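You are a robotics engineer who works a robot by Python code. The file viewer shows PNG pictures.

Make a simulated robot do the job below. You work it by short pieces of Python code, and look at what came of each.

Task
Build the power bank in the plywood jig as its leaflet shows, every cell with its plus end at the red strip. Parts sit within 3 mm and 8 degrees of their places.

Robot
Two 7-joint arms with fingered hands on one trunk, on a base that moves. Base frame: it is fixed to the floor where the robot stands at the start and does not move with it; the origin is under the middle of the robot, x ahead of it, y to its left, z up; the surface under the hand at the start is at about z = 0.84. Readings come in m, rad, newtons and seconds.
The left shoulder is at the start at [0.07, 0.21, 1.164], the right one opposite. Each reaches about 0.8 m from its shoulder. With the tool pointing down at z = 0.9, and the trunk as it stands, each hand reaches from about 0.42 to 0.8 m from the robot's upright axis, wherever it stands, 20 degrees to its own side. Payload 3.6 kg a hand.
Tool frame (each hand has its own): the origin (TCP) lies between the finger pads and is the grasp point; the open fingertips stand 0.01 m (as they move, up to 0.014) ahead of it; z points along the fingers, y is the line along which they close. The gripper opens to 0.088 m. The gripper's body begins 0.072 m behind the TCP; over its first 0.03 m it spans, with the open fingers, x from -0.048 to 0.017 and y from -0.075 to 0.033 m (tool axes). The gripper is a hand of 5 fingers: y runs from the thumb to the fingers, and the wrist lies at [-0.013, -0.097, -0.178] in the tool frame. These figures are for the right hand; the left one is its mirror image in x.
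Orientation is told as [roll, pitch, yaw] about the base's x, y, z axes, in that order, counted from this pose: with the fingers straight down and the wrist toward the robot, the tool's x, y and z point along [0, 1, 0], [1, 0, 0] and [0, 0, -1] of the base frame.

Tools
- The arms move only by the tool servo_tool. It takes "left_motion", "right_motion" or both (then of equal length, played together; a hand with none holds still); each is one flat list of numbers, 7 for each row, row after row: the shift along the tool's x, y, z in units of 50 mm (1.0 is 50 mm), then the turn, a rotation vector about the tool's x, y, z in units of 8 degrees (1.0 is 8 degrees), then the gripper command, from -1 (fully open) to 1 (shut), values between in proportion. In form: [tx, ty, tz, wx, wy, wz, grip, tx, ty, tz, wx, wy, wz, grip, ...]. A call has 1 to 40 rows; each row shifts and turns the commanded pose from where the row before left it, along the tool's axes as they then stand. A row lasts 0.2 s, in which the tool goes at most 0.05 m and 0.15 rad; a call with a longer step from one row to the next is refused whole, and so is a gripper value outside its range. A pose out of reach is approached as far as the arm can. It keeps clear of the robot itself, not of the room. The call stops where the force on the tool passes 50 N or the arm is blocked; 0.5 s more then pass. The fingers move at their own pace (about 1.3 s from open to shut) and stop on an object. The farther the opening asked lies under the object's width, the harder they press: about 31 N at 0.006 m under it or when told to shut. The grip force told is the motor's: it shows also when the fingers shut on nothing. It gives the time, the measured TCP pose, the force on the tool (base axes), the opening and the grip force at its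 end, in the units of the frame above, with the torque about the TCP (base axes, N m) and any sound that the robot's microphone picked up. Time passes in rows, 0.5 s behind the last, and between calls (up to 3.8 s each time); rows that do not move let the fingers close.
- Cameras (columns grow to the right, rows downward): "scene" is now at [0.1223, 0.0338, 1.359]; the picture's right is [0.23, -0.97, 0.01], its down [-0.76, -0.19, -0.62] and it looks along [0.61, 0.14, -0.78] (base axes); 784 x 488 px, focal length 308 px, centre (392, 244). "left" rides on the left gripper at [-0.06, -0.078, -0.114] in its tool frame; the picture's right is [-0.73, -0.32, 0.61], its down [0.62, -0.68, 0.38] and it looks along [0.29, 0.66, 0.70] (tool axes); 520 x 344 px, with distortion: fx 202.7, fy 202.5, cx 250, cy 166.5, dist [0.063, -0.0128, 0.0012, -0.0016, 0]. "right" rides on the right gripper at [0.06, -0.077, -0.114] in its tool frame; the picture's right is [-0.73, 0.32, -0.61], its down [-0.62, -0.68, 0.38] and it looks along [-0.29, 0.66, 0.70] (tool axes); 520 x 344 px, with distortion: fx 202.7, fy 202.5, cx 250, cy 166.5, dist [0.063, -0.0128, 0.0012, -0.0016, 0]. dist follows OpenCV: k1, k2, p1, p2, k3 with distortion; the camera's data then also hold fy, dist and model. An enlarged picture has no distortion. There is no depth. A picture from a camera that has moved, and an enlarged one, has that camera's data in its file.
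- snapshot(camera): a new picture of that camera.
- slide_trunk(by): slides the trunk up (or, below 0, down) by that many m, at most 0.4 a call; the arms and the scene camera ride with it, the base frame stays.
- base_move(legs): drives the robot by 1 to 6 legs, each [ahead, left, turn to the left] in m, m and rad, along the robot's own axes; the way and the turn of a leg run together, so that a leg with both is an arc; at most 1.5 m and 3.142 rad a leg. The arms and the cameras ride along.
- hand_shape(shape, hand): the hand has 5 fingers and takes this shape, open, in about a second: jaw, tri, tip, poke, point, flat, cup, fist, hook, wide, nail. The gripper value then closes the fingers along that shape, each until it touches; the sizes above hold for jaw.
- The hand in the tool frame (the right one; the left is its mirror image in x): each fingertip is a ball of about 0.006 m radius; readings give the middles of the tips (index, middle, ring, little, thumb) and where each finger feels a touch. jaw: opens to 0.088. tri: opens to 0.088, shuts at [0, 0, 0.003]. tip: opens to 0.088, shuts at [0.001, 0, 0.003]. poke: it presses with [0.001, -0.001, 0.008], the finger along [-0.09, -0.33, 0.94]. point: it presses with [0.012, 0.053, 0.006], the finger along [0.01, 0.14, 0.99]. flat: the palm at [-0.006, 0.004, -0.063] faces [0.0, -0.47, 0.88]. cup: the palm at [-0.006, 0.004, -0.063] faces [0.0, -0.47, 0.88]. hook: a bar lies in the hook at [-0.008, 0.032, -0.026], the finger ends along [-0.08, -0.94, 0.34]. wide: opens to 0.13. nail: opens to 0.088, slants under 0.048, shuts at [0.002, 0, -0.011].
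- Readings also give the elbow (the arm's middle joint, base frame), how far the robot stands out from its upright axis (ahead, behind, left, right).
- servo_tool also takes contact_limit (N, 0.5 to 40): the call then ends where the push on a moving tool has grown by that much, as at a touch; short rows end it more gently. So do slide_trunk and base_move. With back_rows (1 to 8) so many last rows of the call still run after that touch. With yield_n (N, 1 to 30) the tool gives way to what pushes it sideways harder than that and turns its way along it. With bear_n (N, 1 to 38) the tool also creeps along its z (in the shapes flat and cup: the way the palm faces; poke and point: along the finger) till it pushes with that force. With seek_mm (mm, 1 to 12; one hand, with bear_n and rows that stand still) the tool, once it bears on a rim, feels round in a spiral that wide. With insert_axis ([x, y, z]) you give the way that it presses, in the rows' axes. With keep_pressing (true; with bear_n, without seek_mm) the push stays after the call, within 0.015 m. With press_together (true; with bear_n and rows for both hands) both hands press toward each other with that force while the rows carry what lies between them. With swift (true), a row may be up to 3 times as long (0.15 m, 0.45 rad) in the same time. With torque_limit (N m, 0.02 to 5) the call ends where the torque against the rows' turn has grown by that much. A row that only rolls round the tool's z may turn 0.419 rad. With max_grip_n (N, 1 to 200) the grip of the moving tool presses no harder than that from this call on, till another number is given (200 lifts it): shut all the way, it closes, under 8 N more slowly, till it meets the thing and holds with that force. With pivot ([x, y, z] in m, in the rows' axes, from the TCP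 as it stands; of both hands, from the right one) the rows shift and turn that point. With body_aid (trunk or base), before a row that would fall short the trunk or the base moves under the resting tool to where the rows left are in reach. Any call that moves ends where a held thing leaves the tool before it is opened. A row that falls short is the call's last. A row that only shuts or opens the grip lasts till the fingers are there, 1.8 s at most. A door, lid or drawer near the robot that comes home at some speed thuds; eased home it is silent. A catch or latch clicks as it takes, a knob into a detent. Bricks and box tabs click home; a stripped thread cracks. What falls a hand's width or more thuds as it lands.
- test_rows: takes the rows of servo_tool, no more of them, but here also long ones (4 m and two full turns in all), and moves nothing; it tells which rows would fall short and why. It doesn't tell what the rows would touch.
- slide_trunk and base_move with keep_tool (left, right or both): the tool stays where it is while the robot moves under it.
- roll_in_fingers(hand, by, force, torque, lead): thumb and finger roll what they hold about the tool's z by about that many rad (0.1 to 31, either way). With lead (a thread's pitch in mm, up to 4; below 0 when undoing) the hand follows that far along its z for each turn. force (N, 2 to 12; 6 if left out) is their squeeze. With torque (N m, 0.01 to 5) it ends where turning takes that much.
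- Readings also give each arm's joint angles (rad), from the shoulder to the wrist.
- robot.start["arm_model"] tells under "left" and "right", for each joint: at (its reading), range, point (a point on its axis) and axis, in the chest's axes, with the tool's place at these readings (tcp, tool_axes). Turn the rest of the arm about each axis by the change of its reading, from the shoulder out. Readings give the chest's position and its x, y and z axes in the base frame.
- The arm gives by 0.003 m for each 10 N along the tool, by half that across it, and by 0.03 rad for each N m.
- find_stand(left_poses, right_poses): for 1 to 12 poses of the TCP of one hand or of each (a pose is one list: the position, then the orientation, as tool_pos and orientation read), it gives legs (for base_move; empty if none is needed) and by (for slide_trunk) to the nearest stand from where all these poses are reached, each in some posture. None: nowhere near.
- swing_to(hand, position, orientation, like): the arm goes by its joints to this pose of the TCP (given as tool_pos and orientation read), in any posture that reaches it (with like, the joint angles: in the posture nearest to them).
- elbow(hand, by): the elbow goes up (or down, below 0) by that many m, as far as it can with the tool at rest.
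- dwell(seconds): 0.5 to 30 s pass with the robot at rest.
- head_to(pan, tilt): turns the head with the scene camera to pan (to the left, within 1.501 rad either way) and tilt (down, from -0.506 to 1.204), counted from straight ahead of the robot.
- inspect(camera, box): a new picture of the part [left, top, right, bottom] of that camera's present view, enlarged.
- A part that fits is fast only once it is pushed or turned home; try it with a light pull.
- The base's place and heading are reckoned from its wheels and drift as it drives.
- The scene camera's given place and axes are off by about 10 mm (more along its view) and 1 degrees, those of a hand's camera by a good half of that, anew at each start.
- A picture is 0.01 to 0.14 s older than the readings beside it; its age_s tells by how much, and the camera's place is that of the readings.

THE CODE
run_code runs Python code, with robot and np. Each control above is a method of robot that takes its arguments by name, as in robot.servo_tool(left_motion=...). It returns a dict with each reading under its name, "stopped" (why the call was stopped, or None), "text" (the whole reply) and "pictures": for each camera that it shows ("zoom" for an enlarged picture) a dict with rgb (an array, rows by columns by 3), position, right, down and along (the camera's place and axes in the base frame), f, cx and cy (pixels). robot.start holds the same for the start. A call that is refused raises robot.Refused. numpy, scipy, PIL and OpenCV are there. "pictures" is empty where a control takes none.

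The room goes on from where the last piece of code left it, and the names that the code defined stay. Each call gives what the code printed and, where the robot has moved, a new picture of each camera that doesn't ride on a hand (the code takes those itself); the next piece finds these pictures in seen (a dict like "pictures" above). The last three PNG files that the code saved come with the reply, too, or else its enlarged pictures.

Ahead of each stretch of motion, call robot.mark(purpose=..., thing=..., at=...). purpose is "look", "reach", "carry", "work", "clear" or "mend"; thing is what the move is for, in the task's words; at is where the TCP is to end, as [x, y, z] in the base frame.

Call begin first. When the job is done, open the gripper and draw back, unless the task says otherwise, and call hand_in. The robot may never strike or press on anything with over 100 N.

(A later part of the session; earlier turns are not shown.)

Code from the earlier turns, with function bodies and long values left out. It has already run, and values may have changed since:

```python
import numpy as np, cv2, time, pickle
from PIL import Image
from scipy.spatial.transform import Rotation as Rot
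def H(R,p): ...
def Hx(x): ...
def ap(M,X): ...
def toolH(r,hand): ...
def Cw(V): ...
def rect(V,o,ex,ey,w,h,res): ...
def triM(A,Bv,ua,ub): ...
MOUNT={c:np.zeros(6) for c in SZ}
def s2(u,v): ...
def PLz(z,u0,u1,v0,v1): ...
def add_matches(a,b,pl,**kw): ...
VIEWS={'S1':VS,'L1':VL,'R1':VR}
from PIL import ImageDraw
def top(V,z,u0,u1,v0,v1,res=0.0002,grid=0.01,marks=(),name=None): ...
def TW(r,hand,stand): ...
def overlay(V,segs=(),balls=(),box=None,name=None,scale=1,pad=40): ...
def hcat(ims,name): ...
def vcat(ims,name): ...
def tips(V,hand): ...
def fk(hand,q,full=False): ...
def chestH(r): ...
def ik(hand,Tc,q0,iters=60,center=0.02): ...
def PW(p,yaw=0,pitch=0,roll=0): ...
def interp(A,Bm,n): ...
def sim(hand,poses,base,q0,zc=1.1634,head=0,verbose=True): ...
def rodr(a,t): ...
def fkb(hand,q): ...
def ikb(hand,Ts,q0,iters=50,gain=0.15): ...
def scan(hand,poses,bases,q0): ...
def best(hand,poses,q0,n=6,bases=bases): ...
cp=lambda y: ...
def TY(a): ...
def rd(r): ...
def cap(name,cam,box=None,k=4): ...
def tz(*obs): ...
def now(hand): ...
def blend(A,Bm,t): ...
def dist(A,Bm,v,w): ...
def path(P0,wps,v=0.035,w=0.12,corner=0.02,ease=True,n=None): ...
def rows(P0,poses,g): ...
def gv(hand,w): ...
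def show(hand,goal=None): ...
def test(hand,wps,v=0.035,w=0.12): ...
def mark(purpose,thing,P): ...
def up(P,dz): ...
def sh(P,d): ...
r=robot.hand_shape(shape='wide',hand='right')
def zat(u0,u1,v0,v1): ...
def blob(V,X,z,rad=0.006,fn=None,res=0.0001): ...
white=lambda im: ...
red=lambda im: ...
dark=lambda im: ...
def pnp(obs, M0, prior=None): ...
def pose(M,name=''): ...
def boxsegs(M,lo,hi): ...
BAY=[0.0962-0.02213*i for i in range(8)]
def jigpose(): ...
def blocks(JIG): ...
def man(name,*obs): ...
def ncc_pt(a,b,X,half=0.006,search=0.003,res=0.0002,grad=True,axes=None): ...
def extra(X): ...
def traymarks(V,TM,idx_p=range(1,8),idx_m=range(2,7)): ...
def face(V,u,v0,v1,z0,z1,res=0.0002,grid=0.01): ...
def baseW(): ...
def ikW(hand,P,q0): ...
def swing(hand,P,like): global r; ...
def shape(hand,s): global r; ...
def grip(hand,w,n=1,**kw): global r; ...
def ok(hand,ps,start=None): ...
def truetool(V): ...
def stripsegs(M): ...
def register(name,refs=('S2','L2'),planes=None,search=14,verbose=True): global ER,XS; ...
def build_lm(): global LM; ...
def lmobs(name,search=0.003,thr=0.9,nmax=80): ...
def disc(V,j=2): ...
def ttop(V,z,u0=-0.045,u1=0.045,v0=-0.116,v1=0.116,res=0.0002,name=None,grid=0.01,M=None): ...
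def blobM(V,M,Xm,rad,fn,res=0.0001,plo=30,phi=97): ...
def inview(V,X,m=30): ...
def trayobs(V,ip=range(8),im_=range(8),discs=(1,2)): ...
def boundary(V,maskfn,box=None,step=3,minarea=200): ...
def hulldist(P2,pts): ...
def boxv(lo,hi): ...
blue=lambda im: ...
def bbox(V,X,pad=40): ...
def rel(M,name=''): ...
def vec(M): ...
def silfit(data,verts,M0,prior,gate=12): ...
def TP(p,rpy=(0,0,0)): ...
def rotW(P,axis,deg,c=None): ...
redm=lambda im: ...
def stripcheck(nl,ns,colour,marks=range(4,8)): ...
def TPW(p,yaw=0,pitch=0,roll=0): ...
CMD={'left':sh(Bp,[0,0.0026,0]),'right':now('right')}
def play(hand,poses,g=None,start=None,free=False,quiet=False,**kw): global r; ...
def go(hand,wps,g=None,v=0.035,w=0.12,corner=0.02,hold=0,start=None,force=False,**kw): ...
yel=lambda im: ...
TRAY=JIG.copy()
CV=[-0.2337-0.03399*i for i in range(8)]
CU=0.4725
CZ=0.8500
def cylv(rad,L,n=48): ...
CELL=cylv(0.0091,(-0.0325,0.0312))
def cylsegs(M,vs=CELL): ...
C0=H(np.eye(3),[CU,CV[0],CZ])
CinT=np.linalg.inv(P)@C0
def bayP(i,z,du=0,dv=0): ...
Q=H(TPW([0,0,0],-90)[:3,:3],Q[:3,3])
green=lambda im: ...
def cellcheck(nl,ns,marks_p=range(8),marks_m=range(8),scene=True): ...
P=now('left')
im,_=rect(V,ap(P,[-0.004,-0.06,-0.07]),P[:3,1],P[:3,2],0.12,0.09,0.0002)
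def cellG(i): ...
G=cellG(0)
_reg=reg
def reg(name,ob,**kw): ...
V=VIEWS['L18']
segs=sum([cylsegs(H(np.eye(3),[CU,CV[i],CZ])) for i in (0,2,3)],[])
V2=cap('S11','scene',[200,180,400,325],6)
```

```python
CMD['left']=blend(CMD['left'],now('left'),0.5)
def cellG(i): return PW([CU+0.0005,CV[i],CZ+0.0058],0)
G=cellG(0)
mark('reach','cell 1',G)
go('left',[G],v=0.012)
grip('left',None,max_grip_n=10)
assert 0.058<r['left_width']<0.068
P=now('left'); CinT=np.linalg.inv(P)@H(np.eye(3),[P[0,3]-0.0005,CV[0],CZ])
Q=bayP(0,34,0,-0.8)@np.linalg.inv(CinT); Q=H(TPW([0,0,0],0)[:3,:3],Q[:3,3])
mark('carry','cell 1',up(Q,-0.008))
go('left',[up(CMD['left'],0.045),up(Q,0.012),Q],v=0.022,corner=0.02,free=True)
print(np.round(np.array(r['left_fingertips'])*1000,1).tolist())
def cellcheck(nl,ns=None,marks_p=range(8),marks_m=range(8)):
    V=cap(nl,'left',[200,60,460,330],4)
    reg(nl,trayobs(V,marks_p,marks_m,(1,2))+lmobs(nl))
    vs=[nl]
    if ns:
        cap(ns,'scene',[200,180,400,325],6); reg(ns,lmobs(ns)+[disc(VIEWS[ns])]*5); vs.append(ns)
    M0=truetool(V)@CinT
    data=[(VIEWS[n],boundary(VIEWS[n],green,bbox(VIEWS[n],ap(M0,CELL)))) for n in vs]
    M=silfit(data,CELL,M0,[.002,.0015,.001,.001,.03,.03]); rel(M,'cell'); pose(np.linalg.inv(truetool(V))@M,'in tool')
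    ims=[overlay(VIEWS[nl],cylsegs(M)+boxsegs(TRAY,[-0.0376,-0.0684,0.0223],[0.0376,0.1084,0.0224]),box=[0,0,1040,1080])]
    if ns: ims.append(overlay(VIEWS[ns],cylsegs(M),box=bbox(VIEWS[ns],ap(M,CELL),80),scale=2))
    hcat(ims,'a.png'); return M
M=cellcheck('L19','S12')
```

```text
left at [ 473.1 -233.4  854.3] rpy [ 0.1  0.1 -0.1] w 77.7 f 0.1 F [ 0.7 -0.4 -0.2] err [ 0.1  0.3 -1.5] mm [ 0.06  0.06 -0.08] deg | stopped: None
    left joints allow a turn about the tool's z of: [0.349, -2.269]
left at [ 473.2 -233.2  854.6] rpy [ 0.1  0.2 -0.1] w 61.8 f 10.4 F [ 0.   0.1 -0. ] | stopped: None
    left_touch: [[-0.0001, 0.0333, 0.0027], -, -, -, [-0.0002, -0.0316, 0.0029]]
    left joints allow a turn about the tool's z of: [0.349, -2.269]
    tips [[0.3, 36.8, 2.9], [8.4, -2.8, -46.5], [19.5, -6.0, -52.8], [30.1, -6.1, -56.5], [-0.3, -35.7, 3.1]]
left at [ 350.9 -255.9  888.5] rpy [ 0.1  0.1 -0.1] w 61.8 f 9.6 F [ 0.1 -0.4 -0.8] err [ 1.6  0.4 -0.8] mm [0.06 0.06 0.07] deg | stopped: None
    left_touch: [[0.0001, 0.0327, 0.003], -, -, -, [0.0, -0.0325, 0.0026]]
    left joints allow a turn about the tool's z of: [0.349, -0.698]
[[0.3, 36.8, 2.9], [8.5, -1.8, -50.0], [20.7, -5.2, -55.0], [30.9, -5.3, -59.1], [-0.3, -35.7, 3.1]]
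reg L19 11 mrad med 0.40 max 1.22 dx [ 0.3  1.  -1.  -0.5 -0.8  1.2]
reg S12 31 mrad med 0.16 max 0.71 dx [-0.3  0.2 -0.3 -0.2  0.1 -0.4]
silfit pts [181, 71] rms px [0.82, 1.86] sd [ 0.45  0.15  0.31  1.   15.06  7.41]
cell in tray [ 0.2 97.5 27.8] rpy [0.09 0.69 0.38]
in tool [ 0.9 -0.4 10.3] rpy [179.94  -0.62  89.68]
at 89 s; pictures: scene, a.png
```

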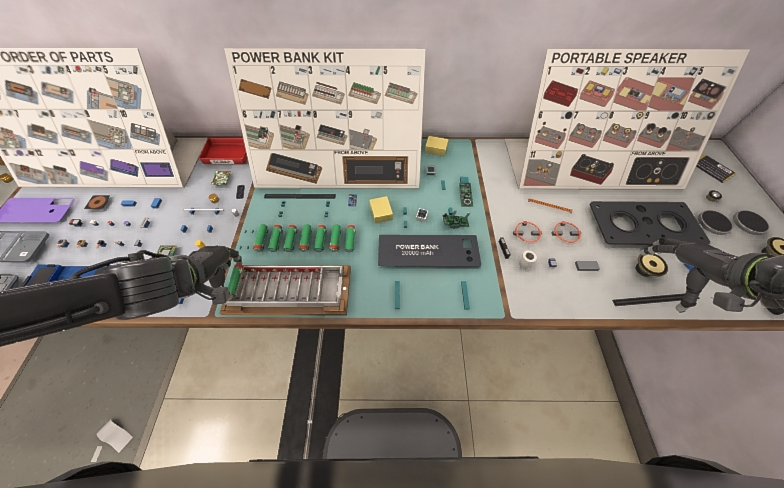

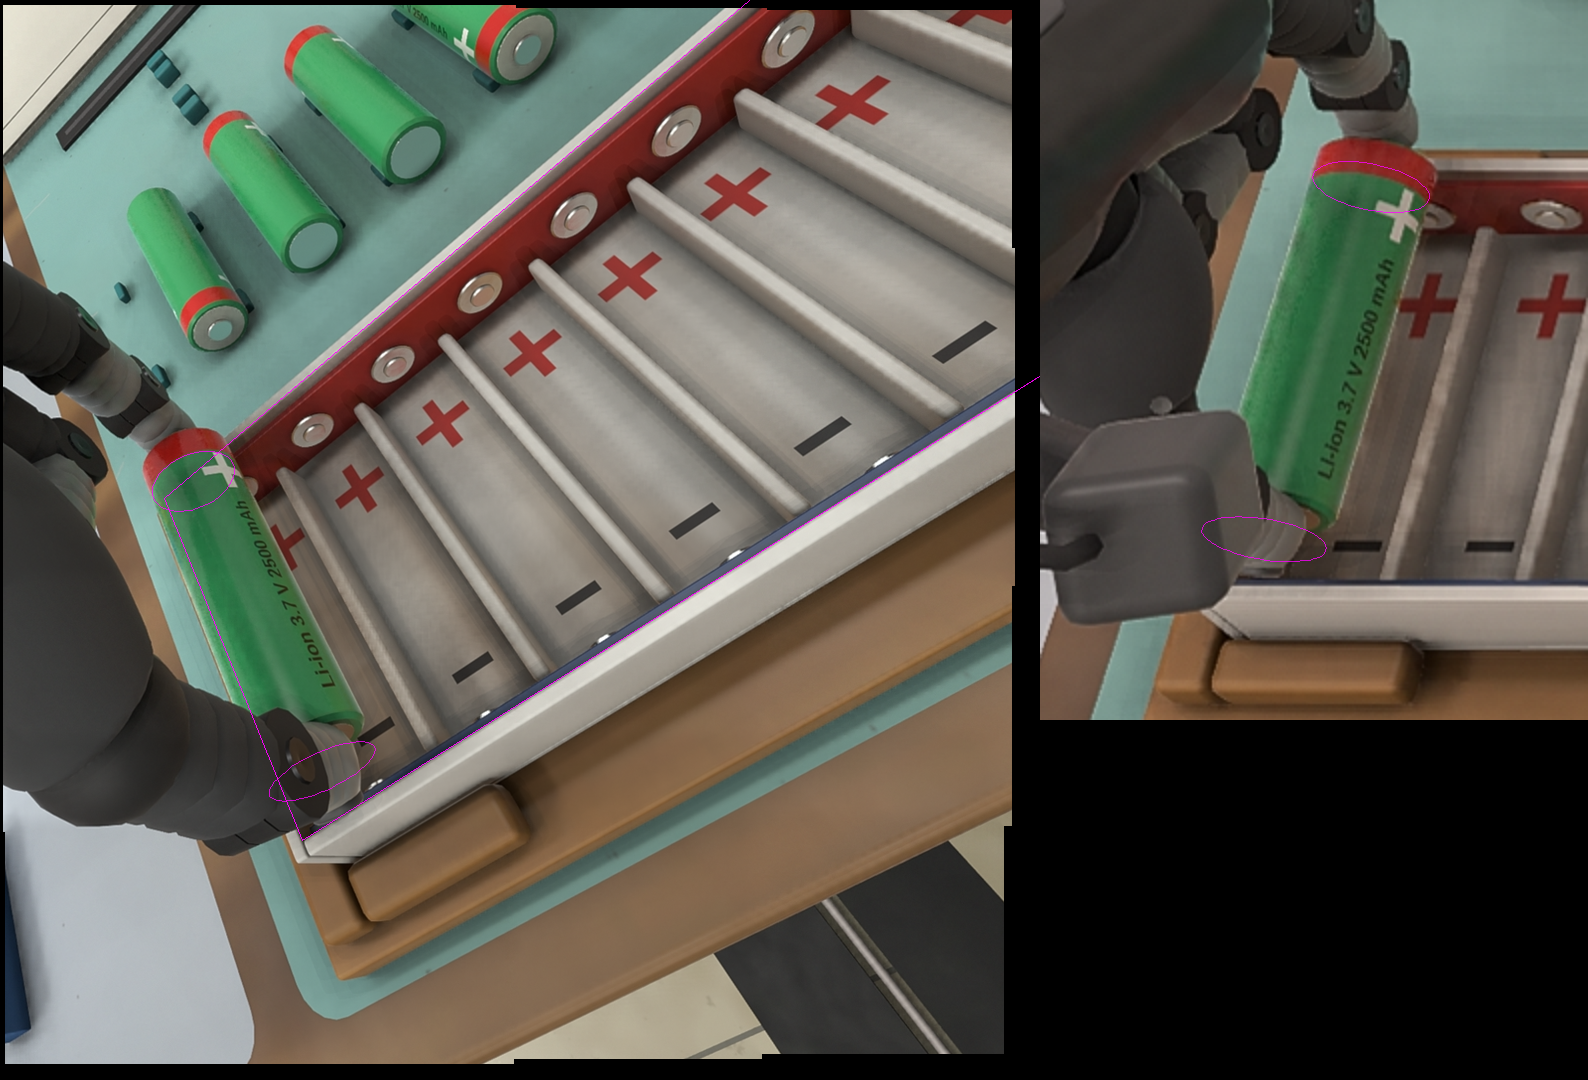

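```python
# length of the green part, from the cells on the mat
V=VIEWS['L3']
for b in (0.0235,0.0245,0.0255):
    CG=cylv(0.0091,(-0.0325,b)); M0=H(np.eye(3),[CU,CV[3],CZ])
    data=[(VIEWS[n],boundary(VIEWS[n],green,bbox(VIEWS[n],ap(M0,CG),20))) for n in ('L18','S11','L2')]
    Mx=silfit(data,CG,M0,[.002,.0015,.001,.001,.03,.03],gate=4); pose(Mx,str(b))
```

```text
silfit pts [303, 122, 70] rms px [0.74, 0.9, 0.82] sd [0.04 0.03 0.08 1.   3.74 1.51]
0.0235 [ 472.4 -335.6  850.4] rpy [-0.    0.21 -0.1 ]
silfit pts [304, 117, 69] rms px [0.76, 1.29, 1.09] sd [0.05 0.03 0.09 1.   3.7  1.5 ]
0.0245 [ 472.4 -335.7  849.9] rpy [-0.01  2.11 -0.71]
silfit pts [268, 106, 63] rms px [0.78, 0.92, 0.94] sd [0.04 0.03 0.09 1.   5.02 1.78]
0.0255 [ 472.4 -335.6  850.4] rpy [-0.    0.53 -0.24]
at 89 s; pictures: none, as the robot has not moved
```

```python
CG=cylv(0.0091,(-0.0325,0.0235)); CZ=0.8503
def cellfit(vs):
    V=VIEWS[vs[0]]; M0=truetool(V)@CinT
    data=[(VIEWS[n],boundary(VIEWS[n],green,bbox(VIEWS[n],ap(M0,CG)))) for n in vs]
    M=silfit(data,CG,M0,[.002,.0015,.001,.001,.03,.03],gate=7); rel(M,'cell'); pose(np.linalg.inv(truetool(V))@M,'in tool')
    ims=[overlay(V,cylsegs(M,CG)+boxsegs(TRAY,[-0.0376,-0.0684,0.0223],[0.0376,0.1084,0.0224]),box=[0,0,1040,1080],scale=0.8)]
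    if len(vs)>1: ims.append(overlay(VIEWS[vs[1]],cylsegs(M,CG),box=bbox(VIEWS[vs[1]],ap(M,CELL),80),scale=2))
    hcat(ims,'a.png'); return M
def cellcheck(nl,ns=None,marks_p=range(8),marks_m=range(8)):
    V=cap(nl,'left',[200,60,460,330],4)
    reg(nl,trayobs(V,marks_p,marks_m,(1,2))+lmobs(nl))
    if ns: cap(ns,'scene',[200,180,400,325],6); reg(ns,lmobs(ns)+[disc(VIEWS[ns])]*5)
    return cellfit([nl,ns] if ns else [nl])
M=cellfit(['L19','S12']); rel(truetool(VIEWS['L19']),'tool')
```

```text
silfit pts [157, 82] rms px [1.21, 1.87] sd [ 0.21  0.16  0.29  1.   10.99  5.54]
cell in tray [ 4.7 96.1 30.1] rpy [ 0.15 -3.11 -2.05]
in tool [-0.5  4.2  7.9] rpy [-179.99    3.18   92.1 ]
tool in tray [ 0.6 96.6 38. ] rpy [-179.93   -0.14   90.06]
at 89 s; pictures: a.png
```

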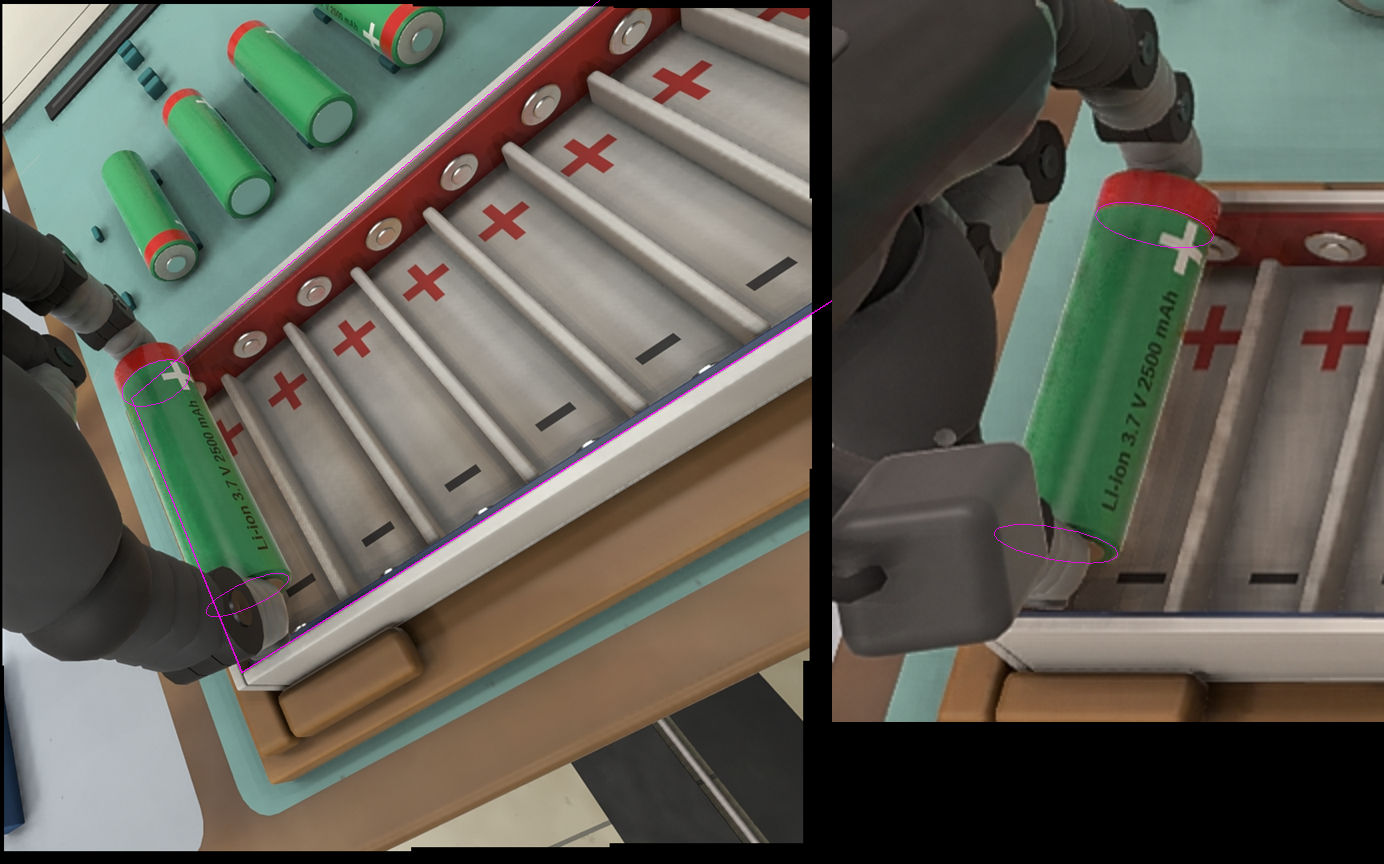

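```python
V=VIEWS['L19']; Pt=truetool(V)
M0=Pt@H(np.linalg.inv(Pt[:3,:3])@TRAY[:3,:3],[0,-0.0003,0.0043])
data=[(VIEWS[n],boundary(VIEWS[n],green,bbox(VIEWS[n],ap(M0,CG)))) for n in ('L19','S12')]
M=silfit(data,CG,M0,[.0001,.0015,.002,.001,.03,.03],gate=7); rel(M,'cell'); pose(np.linalg.inv(Pt)@M,'in tool')
ims=[]
for n,sc in(('L19',1.6),('S12',3)):
    Vn=VIEWS[n]; I=overlay(Vn,cylsegs(M0,CG)+cylsegs(M0),box=bbox(Vn,ap(M,CELL),40),scale=sc); ims.append(I)
    b=bbox(Vn,ap(M,CELL),40); d=ImageDraw.Draw(I)
    for p in dict(zip(('L19','S12'),data))[n][1]: d.point(((p[0]+.5-int(b[0]))*sc,(p[1]+.5-int(b[1]))*sc),fill=(255,255,0))
hcat(ims,'a.png')
```

```text
silfit pts [152, 69] rms px [1.05, 1.89] sd [ 0.1   0.12  0.24  1.   14.98  6.74]
cell in tray [ 0.3 97.7 27.4] rpy [0.   0.24 0.18]
in tool [ 1.1 -0.3 10.7] rpy [179.86  -0.17  89.88]
at 89 s; pictures: a.png
```

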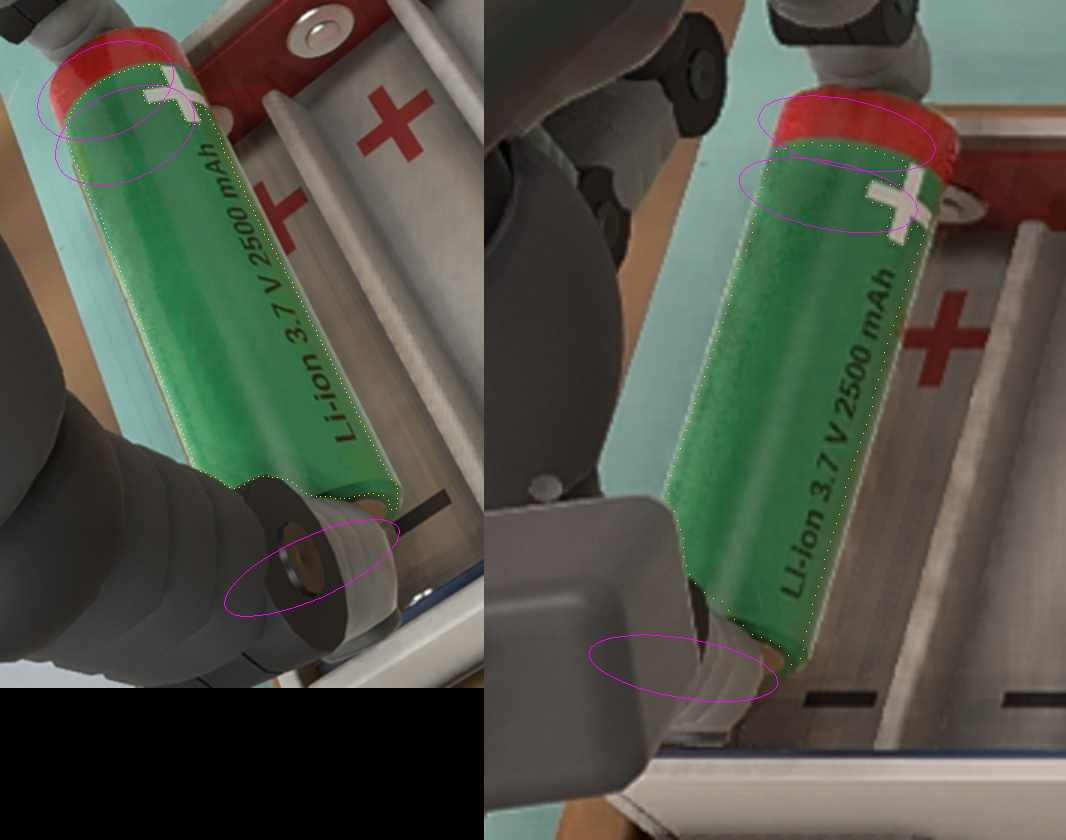

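```python
CT={}
for h,pre in (('left','L'),('right','R')):
    Ms={n:np.linalg.inv(toolH(V['rd'],h))@V['C'] for n,V in VIEWS.items() if V['cam']==h}
    ts=np.array([M_[:3,3] for M_ in Ms.values()]); Rm=Rot.from_matrix(np.array([M_[:3,:3] for M_ in Ms.values()]))
    CT[h]=H(Rm.mean().as_matrix(),np.median(ts,0)); print(h,CT[h][:3,3])
    for n,M_ in Ms.items(): print('  ',n,np.round(vec(M_@np.linalg.inv(CT[h]))*1000,1))
```

```text
left [-0.0598 -0.077  -0.1137]
   L1 [-0.8  0.4  0.5 -1.   2.  -0.1]
   L2 [ 0.2 -0.5 -0.1 -1.3  2.  -2.6]
   L3 [ 0.5 -1.   0.9  1.3 -1.9 -0.1]
   L4 [-1.5 -1.8 -0.3  0.5 -1.5 -0.7]
   L5 [ 0.5  0.6 -1.3  1.2 -1.   0.5]
   L6 [-0.8 -1.3 -0.1 -0.7  2.  -0.1]
   L7 [ 0.5 -1.2  0.1 -1.9  0.6  0.7]
   L8 [ 0.4  0.5  0.6 -0.4 -2.7 -0.7]
   L8b [ 0.4  0.5  0.6 -0.4 -2.7 -0.7]
   L9 [ 1.5  1.9 -0.4 -1.9  2.5  0.7]
   L10 [ 0.3  1.8 -0.8 -2.   0.9  2.4]
   L11 [-1.1  0.5  0.8  0.4  1.9  0.7]
   L12 [-0.7 -0.8 -0.4  0.8 -2.4  0.8]
   L13 [ 0.  -0.6 -0.  -0.3 -1.8 -0.6]
   L14 [-1.   0.5 -0.6 -0.1 -0.6 -2.1]
   L15 [ 1.5 -0.6  0.2  2.3  2.7  0.5]
   L16 [-0.8 -0.4 -0.3  0.9 -0.9  0.9]
   L17 [ 0.2 -0.9  0.3  0.5  0.8  1.5]
   L18 [-0.3  0.3 -0.8  0.  -1.4 -0.3]
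   L19 [-1.1  0.6 -0.6  2.   1.5 -0.8]
right [ 0.0603 -0.0778 -0.1139]
   R1 [-0.9  0.9  0.4  0.  -0.4  0.3]
   R2 [-0.1  0.9 -1.5 -0.4  0.6 -1. ]
   R3 [ 0.3 -0.6  0.2  3.   0.2 -0.3]
   R4 [-0.2 -0.2  0.3  0.9 -0.8  1.6]
   R5 [-0.8  0.2 -1.2 -1.6 -0.7 -1.3]
   R6 [ 0.6  0.2 -0.3 -1.8  0.3 -0. ]
   R7 [ 1.1 -0.7  1.4 -0.2  0.9  0.8]
at 89 s; pictures: none, as the robot has not moved
```

```python
Mx=np.diag([-1.,1,1,1]); Mc=np.diag([-1.,1,1,1])
Rl=CT['left'][:3,:3]; Rr=(Mx@CT['right']@Mc)[:3,:3]; print(Rot.from_matrix(Rl@Rr.T).as_rotvec())
Rm=Rot.from_matrix(np.array([Rl,Rl,Rl,Rr])).mean().as_matrix()
CT['left']=H(Rm,[-0.060,-0.0775,-0.1138]); CT['right']=Mx@CT['left']@Mc
def truetool(V): return Cw(V)@np.linalg.inv(CT[V['cam']]@Hx(MOUNT[V['cam']]))
def tips(V,hand): return ap(truetool(V) if V['cam']==hand else TW(V['rd'],hand,V['stand']),np.array(V['rd'][hand+'_fingertips']))
V=VIEWS['L19']; Pt=truetool(V); rel(Pt,'tool')
M0=Pt@H(np.linalg.inv(Pt[:3,:3])@TRAY[:3,:3],[0,0.0004,0.0043])
def green(im): return ((im[...,1]>1.17*im[...,2])&(im[...,1]>1.22*im[...,0])&(im[...,1]-im[...,2]>0.55*(im[...,1]-im[...,0])))
data=[(VIEWS[n],boundary(VIEWS[n],green,bbox(VIEWS[n],ap(M0,CG)))) for n in ('L19','S12')]
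M=silfit(data,CG,M0,[.002,.0015,.0003,.001,.02,.02],gate=7); rel(M,'cell'); pose(np.linalg.inv(Pt)@M,'in tool')
def cellpic(M,ns):
    ims=[]
    for n in ns:
        Vn=VIEWS[n]; ims.append(overlay(Vn,cylsegs(M,CG)+cylsegs(M),balls=[(c,0.006) for c in tips(VIEWS[ns[0]],'left')[[0,4]]],box=bbox(Vn,ap(M,CELL),70),scale=3 if n[0]=='S' else 1.6))
    hcat(ims,'a.png')
cellpic(M,['L19','S12'])
```

```text
[ 0.0008 -0.0003 -0.0015]
tool in tray [ 1.6 95.7 38.5] rpy [-179.8    -0.22   90.12]
silfit pts [171, 105] rms px [1.58, 1.15] sd [0.15 0.11 0.22 1.   7.78 3.77]
cell in tray [ 2.8 94.8 33.6] rpy [0.   1.64 0.32]
in tool [-1.   1.2  5. ] rpy [179.78  -1.44  89.81]
at 89 s; pictures: a.png
```

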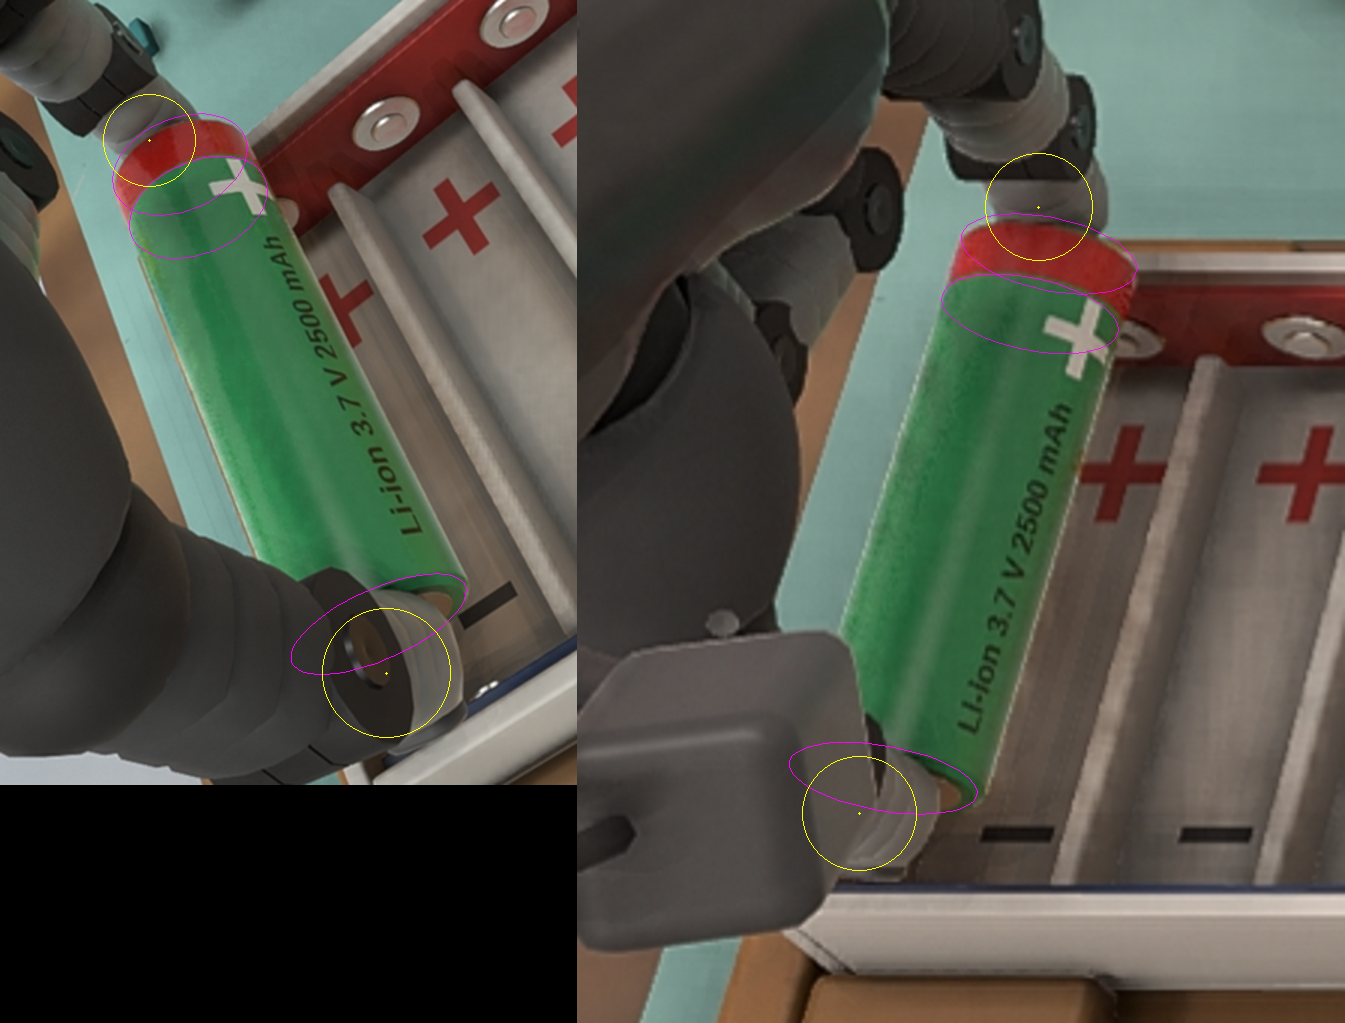

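```python
Pt=truetool(VIEWS['L19']); CMD['left']=Pt
A=TPW([-0.7,96.3,36.5]); Bp=TPW([-0.7,96.3,31.5])
play('left',[A,blend(A,Bp,0.55),Bp],contact_limit=4)
rel(now('left'),'tool')
V=cap('L20','left',[200,130,380,300],5)
I1=Image.fromarray(V['img'])
if not r['stopped'] or ap(np.linalg.inv(TRAY),now('left')[:3,3])[2]<0.0333:
    grip('left',0.073)
    V=cap('L21','left',[200,130,380,300],5); hcat([I1,Image.fromarray(V['img'])],'a.png')
else: I1.save('a.png')
```

```text
left at [ 348.9 -256.3  884.2] rpy [-0.3 -0.  -0.4] w 61.8 f 10.0 F [-0.2  0.1 -0.5] err [ 0.8 -0.3  2. ] mm [-0.29  0.   -0.27] deg | stopped: None
    left_touch: [[-0.0001, 0.0327, 0.0024], -, -, -, [0.0, -0.033, 0.0028]]
    left joints allow a turn about the tool's z of: [0.349, -0.698]
tool in tray [ 0.1 96.  33.5] rpy [180.     0.29  89.73]
left at [ 349.  -256.   883.9] rpy [-0.2  0.1 -0.4] w 72.6 f 0.0 F [-0.3 -0.1  0.9] | stopped: None
    left joints allow a turn about the tool's z of: [0.349, -0.698]
    tips [[-0.1, 42.5, 2.8], [8.7, -2.7, -39.7], [20.7, -5.9, -47.5], [30.3, -7.0, -52.2], [-0.4, -43.5, 2.2]]
at 92 s; pictures: scene, a.png
```

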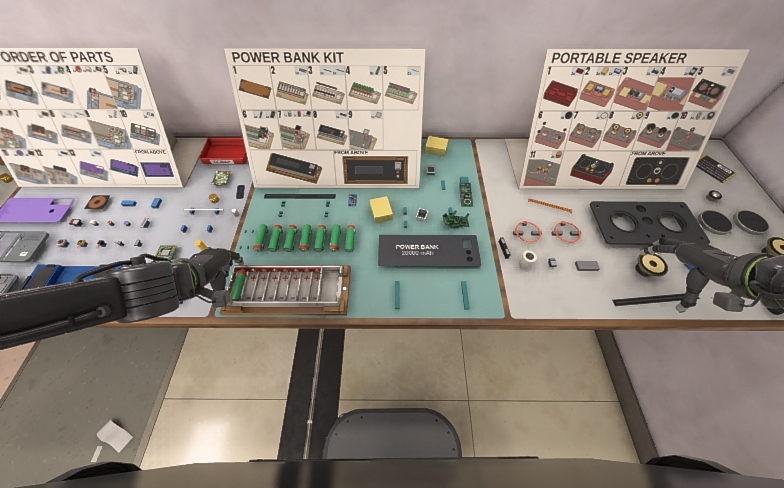

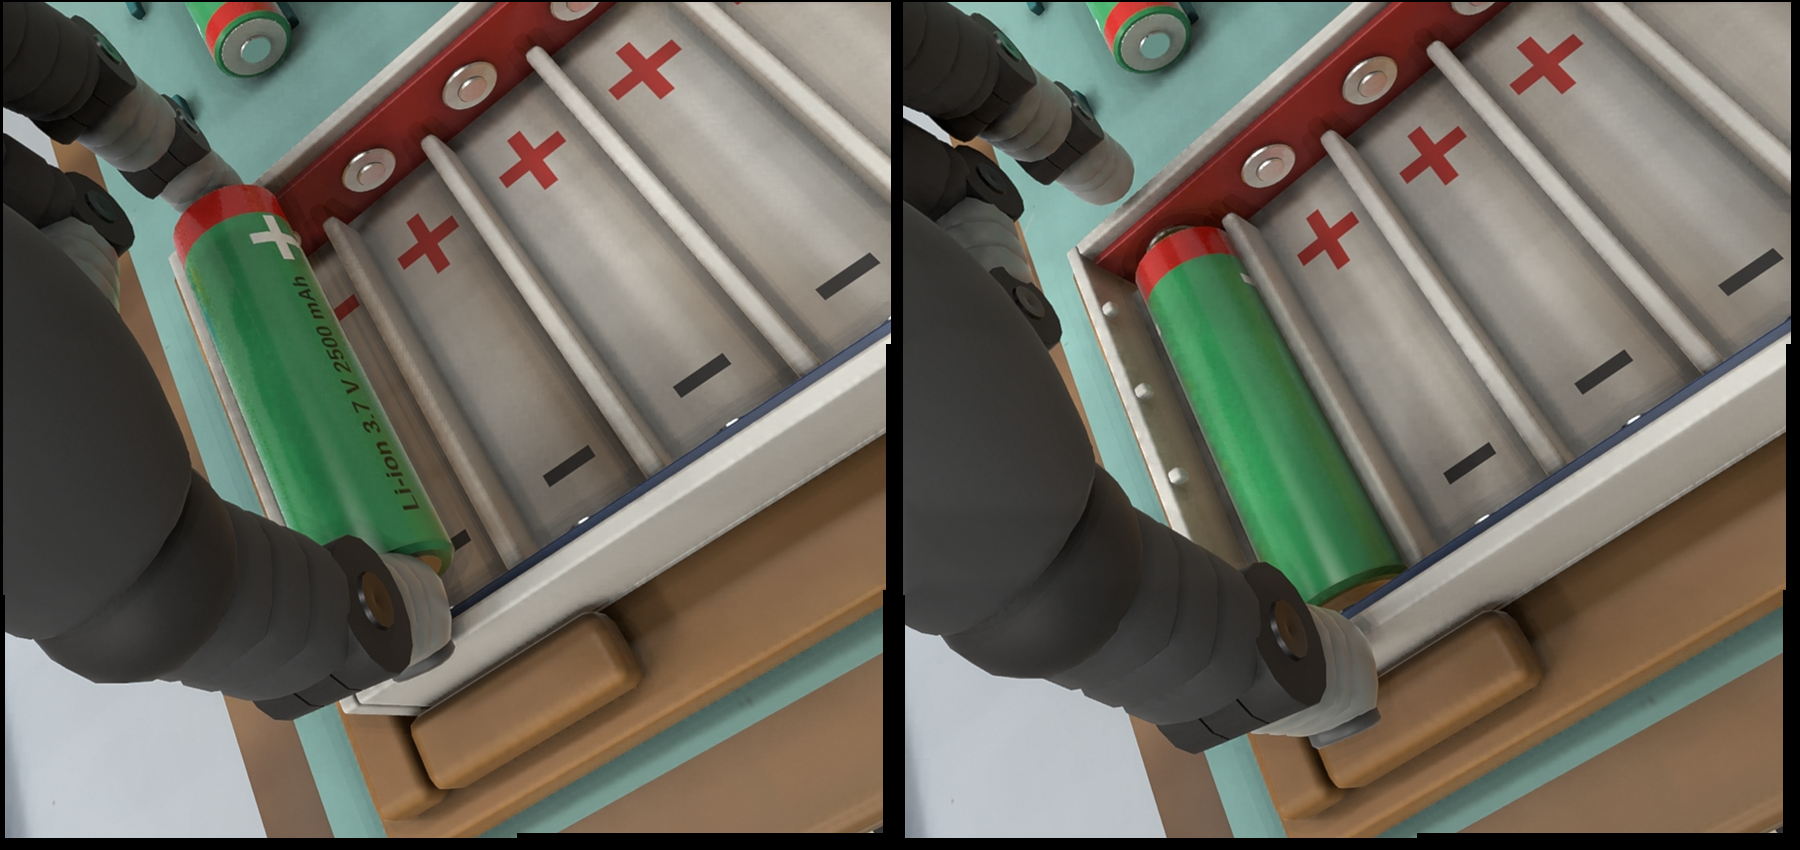

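```python
def presscell(i,thing,dv=0):
    yt=r['left_fingertips'][4][1]*1000
    A=TPW([-yt,BAY[i]*1000+dv,35]); Bp=TPW([-yt,BAY[i]*1000+dv,26.0])
    mark('work',thing,Bp)
    P=CMD['left']
    ps=path(P,[blend(up(P,0.004),A,0.2),A],v=0.022,corner=0.005,ease=False)+[blend(A,Bp,0.5),blend(A,Bp,0.85),Bp]
    play('left',ps); rel(now('left'),'tool')
presscell(0,'cell 1')
```

```text
left at [ 391.7 -257.   877.8] rpy [-0.2  0.1 -0.4] w 72.6 f 0.0 F [-0.1  0.1  1.1] err [-0.6 -0.9  1.1] mm [-0.17  0.12 -0.27] deg | stopped: None
    left_touch: [-, -, -, -, [-0.0002, -0.0458, 0.0068]]
    left joints allow a turn about the tool's z of: [0.524, -1.92]
    heard: snap
tool in tray [42.9 95.3 27.1] rpy [-179.89    0.17   89.73]
at 93 s; pictures: scene
```

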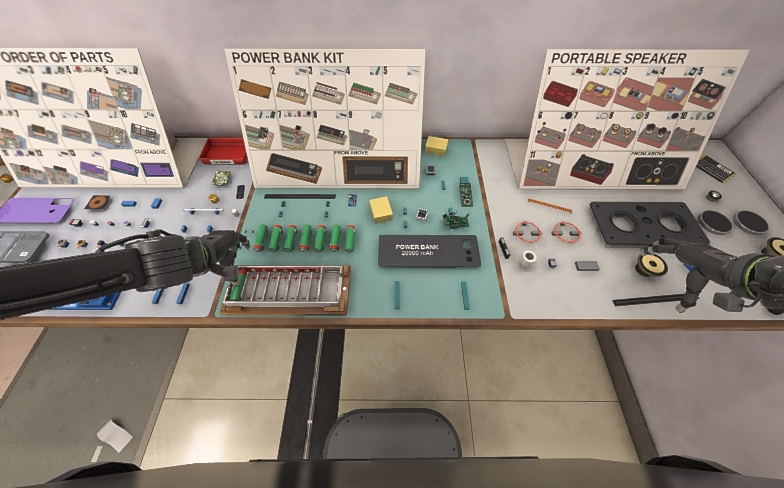

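```python
NV=[22]
def nn(pre='L'): NV[0]+=1; return pre+str(NV[0])
def pickfwd(i):
    global CinT
    G=PW([CU-0.0004,CV[i],CZ+0.0065],0); thing='cell %d'%(i+1)
    mark('reach',thing,G); P=CMD['left']
    go('left',[up(P,0.014),up(G,0.036),G],g=gv('left',0.076),v=0.024,corner=0.012,free=True)
    grip('left',None,max_grip_n=10)
    assert 0.058<r['left_width']<0.068
    Q=TPW([-0.7,BAY[i]*1000+(0.8 if i==7 else 0),38])
    mark('carry',thing,up(Q,-0.006))
    go('left',[up(CMD['left'],0.045),up(Q,0.014),Q],v=0.024,corner=0.018,free=True)
    assert not r['stopped']
    n=nn(); V=cap(n,'left',[200,60,460,330],4); reg(n,trayobs(V,range(i+1,8),range(i+1,8),(1,2))+lmobs(n))
    Pt=truetool(V); rel(Pt,'tool')
    M0=Pt@H(np.linalg.inv(Pt[:3,:3])@TRAY[:3,:3],[0,0.0006,0.0062])
    M=silfit([(V,boundary(V,green,bbox(V,ap(M0,CG))))],CG,M0,[.002,.0015,.0003,.001,.02,.02],gate=7); rel(M,'cell'); pose(np.linalg.inv(Pt)@M,'in tool')
    overlay(V,cylsegs(M,CG)+boxsegs(TRAY,[-0.0376,-0.0684,0.0223],[0.0376,0.1084,0.0224]),box=[0,0,1040,1080],scale=0.8,name='a.png')
    return Pt,M
Pt,M=pickfwd(2)
```

```text
left at [ 471.6 -302.6  858. ] rpy [-0.2  0.1 -0.4] w 76.3 f 0.0 F [ 0.4  0.4 -0.2] err [-0.5 -0.9  1.2] mm [-0.17  0.12 -0.42] deg | stopped: None
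    left joints allow a turn about the tool's z of: [0.524, -2.269]
left at [ 471.5 -302.4  857.8] rpy [-0.2  0.1 -0.4] w 61.2 f 9.9 F [ 0.7  0.7 -1.5] | stopped: None
    left_touch: [[-0.0004, 0.0313, 0.0023], -, -, -, [0.0006, -0.0343, 0.0027]]
    left joints allow a turn about the tool's z of: [0.524, -2.269]
    tips [[-0.4, 34.2, 3.2], [7.8, -2.0, -46.3], [20.8, -6.1, -51.3], [30.5, -7.2, -55.4], [0.1, -37.9, 3.0]]
left at [ 346.5 -300.2  888.5] rpy [-0.1 -0.1 -0.3] w 61.4 f 10.1 F [-0.4  0.2 -0.5] err [-1.5  0.1 -0.2] mm [-0.12 -0.11 -0.16] deg | stopped: None
    left_touch: [[-0.0007, 0.0305, 0.0031], -, -, -, [-0.0001, -0.0337, 0.0037]]
    left joints allow a turn about the tool's z of: [0.698, -0.524]
reg L23 10 mrad med 0.34 max 0.64 dx [ 0.4 -0.2  0.3  0.3 -0.3  2.1]
tool in tray [-2.4 52.8 38.1] rpy [179.85   0.04  89.81]
silfit pts [168] rms px [1.35] sd [0.15 0.12 0.24 1.   9.46 4.17]
cell in tray [-3.2 52.1 31.2] rpy [-0.    0.22 -0.59]
in tool [-0.6 -0.8  6.9] rpy [-179.96   -0.37   90.4 ]
at 99 s; pictures: scene, a.png
```

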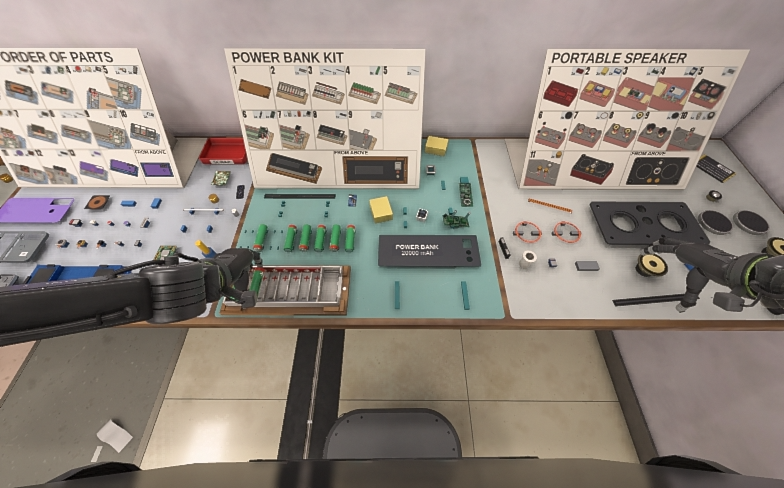

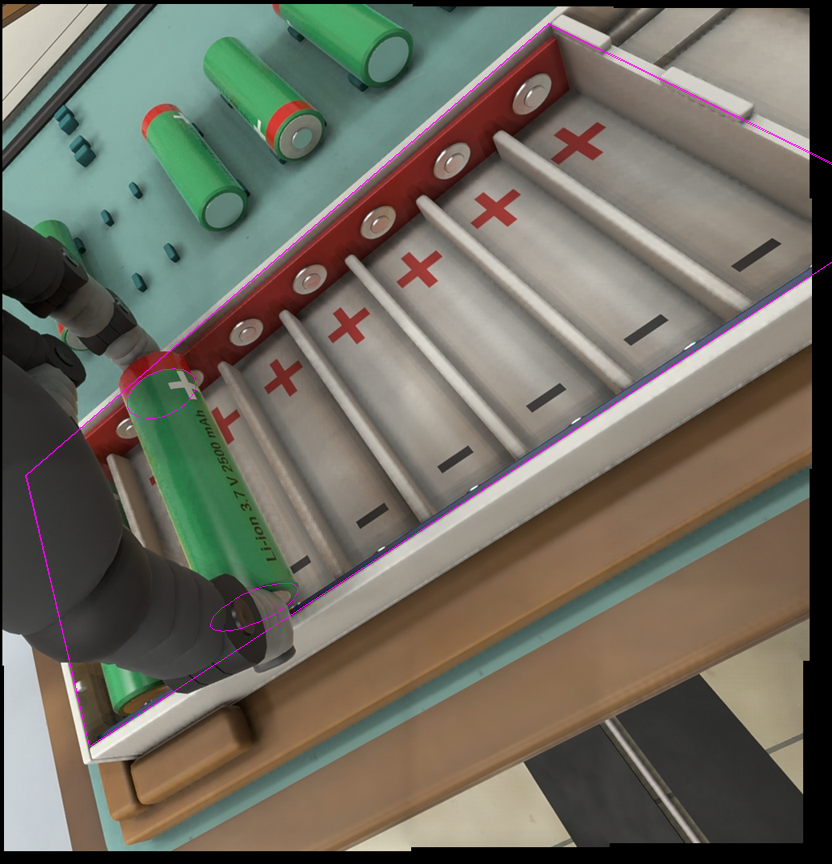

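```python
def dropfwd(i,Pt,M):
    t=r['left_touch']; 
    if isinstance(t,str): t=eval(t.replace(' -,',' None,').replace('[-,','[None,').replace(' -]',' None]'))
    yt=(t[0][1]+t[4][1])/2; Ci=np.linalg.inv(Pt)@M
    y=(yt+Ci[1,3])/2*1000; x=Ci[0,3]*1000*0.7; print('cell in tool x,y',x,y)
    CMD['left']=blend(Pt,CMD['left'],0.15)
    tv=BAY[i]*1000-x+(0.8 if i==7 else 0)
    A=TPW([-y,tv,37.3]); Bp=TPW([-y,tv,31.0])
    play('left',[A,blend(A,Bp,0.5),Bp],contact_limit=4)
    z=ap(np.linalg.inv(TRAY),now('left')[:3,3])[2]; rel(now('left'),'tool')
    if r['stopped'] and z>0.0333: raise RuntimeError('caught')
    grip('left',0.074)
    n=nn(); V=cap(n,'left',[200,130,380,300],4); Image.fromarray(V['img']).save('b.png')
    presscell(i,'cell %d'%(i+1))
    return 'snap' in r['text']
print(type(r['left_touch']),r['left_touch'])
print(dropfwd(2,Pt,M))
```

```text
<class 'list'> [[-0.0007, 0.0305, 0.0031], None, None, None, [-0.0001, -0.0337, 0.0037]]
cell in tool x,y -0.44877686851361726 -1.1925876792666152
left at [ 351.3 -301.5  881.9] rpy [-0.1 -0.1 -0.3] w 60.7 f 10.1 F [-0.7  0.5  0.3] err [ 1.5 -1.6  0.2] mm [-0.12 -0.11 -0.1 ] deg | stopped: None
    left_touch: [[-0.0002, 0.0314, 0.0035], -, -, -, [-0.0009, -0.0342, 0.0028]]
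    left joints allow a turn about the tool's z of: [0.698, -0.524]
tool in tray [ 2.7 50.8 31.2] rpy [179.89   0.11  89.9 ]
left at [ 351.3 -301.6  881.9] rpy [-0.1 -0.1 -0.3] w 73.6 f 0.0 F [-0.5 -0.4  0.5] | stopped: None
    left joints allow a turn about the tool's z of: [0.698, -0.524]
    tips [[0.3, 43.2, 3.1], [8.1, -2.7, -40.2], [20.0, -6.2, -46.8], [30.9, -7.5, -52.2], [0.3, -43.8, 2.8]]
left at [ 393.3 -300.8  878.5] rpy [-0.1  0.1  0.2] w 73.6 f 0.1 F [ 0.  -0.5  1.4] err [ 0.8 -0.4  1.8] mm [-0.06  0.06  0.36] deg | stopped: None
    left_touch: [-, -, -, -, [0.0007, -0.0458, 0.0082]]
    left joints allow a turn about the tool's z of: [0.698, -1.745]
tool in tray [44.6 51.6 27.8] rpy [-179.94    0.06   90.36]
False
at 103 s; pictures: scene, b.png
```

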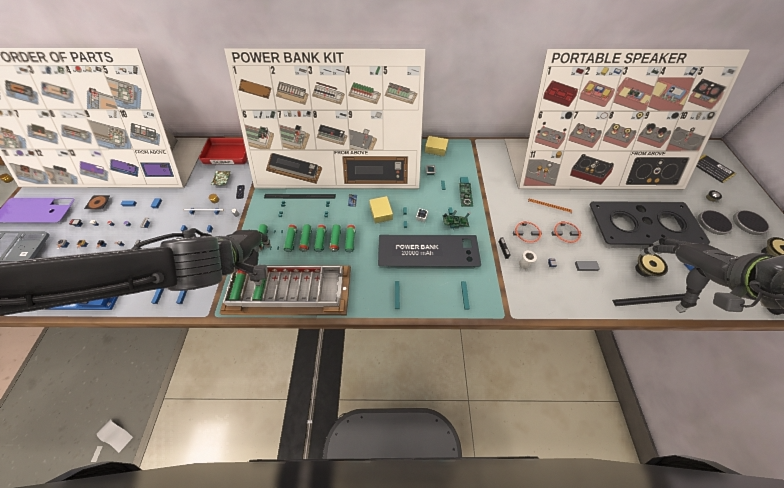

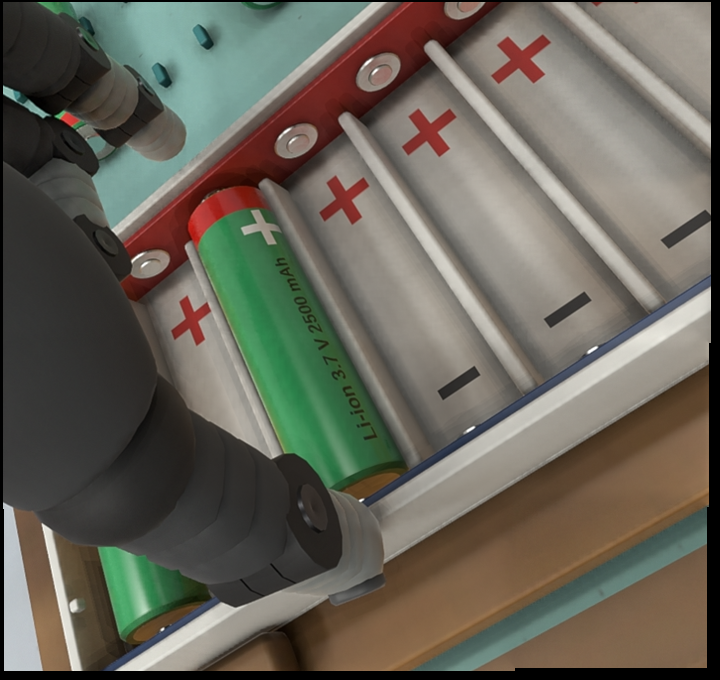

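```python
play('left',[up(CMD['left'],-0.002)]); rel(now('left'),'tool')
```

```text
left at [ 393.6 -301.   878.1] rpy [-0.1  0.3  0.1] w 73.6 f 0.1 F [1.3 0.  6. ] err [ 1.1 -0.6  3.4] mm [-0.11  0.29  0.3 ] deg | stopped: None
    left_touch: [-, -, -, -, [0.0014, -0.0485, 0.0081]]
    left joints allow a turn about the tool's z of: [0.698, -1.745]
    heard: snap
tool in tray [45.  51.3 27.4] rpy [-179.71    0.11   90.3 ]
at 104 s; pictures: scene
```

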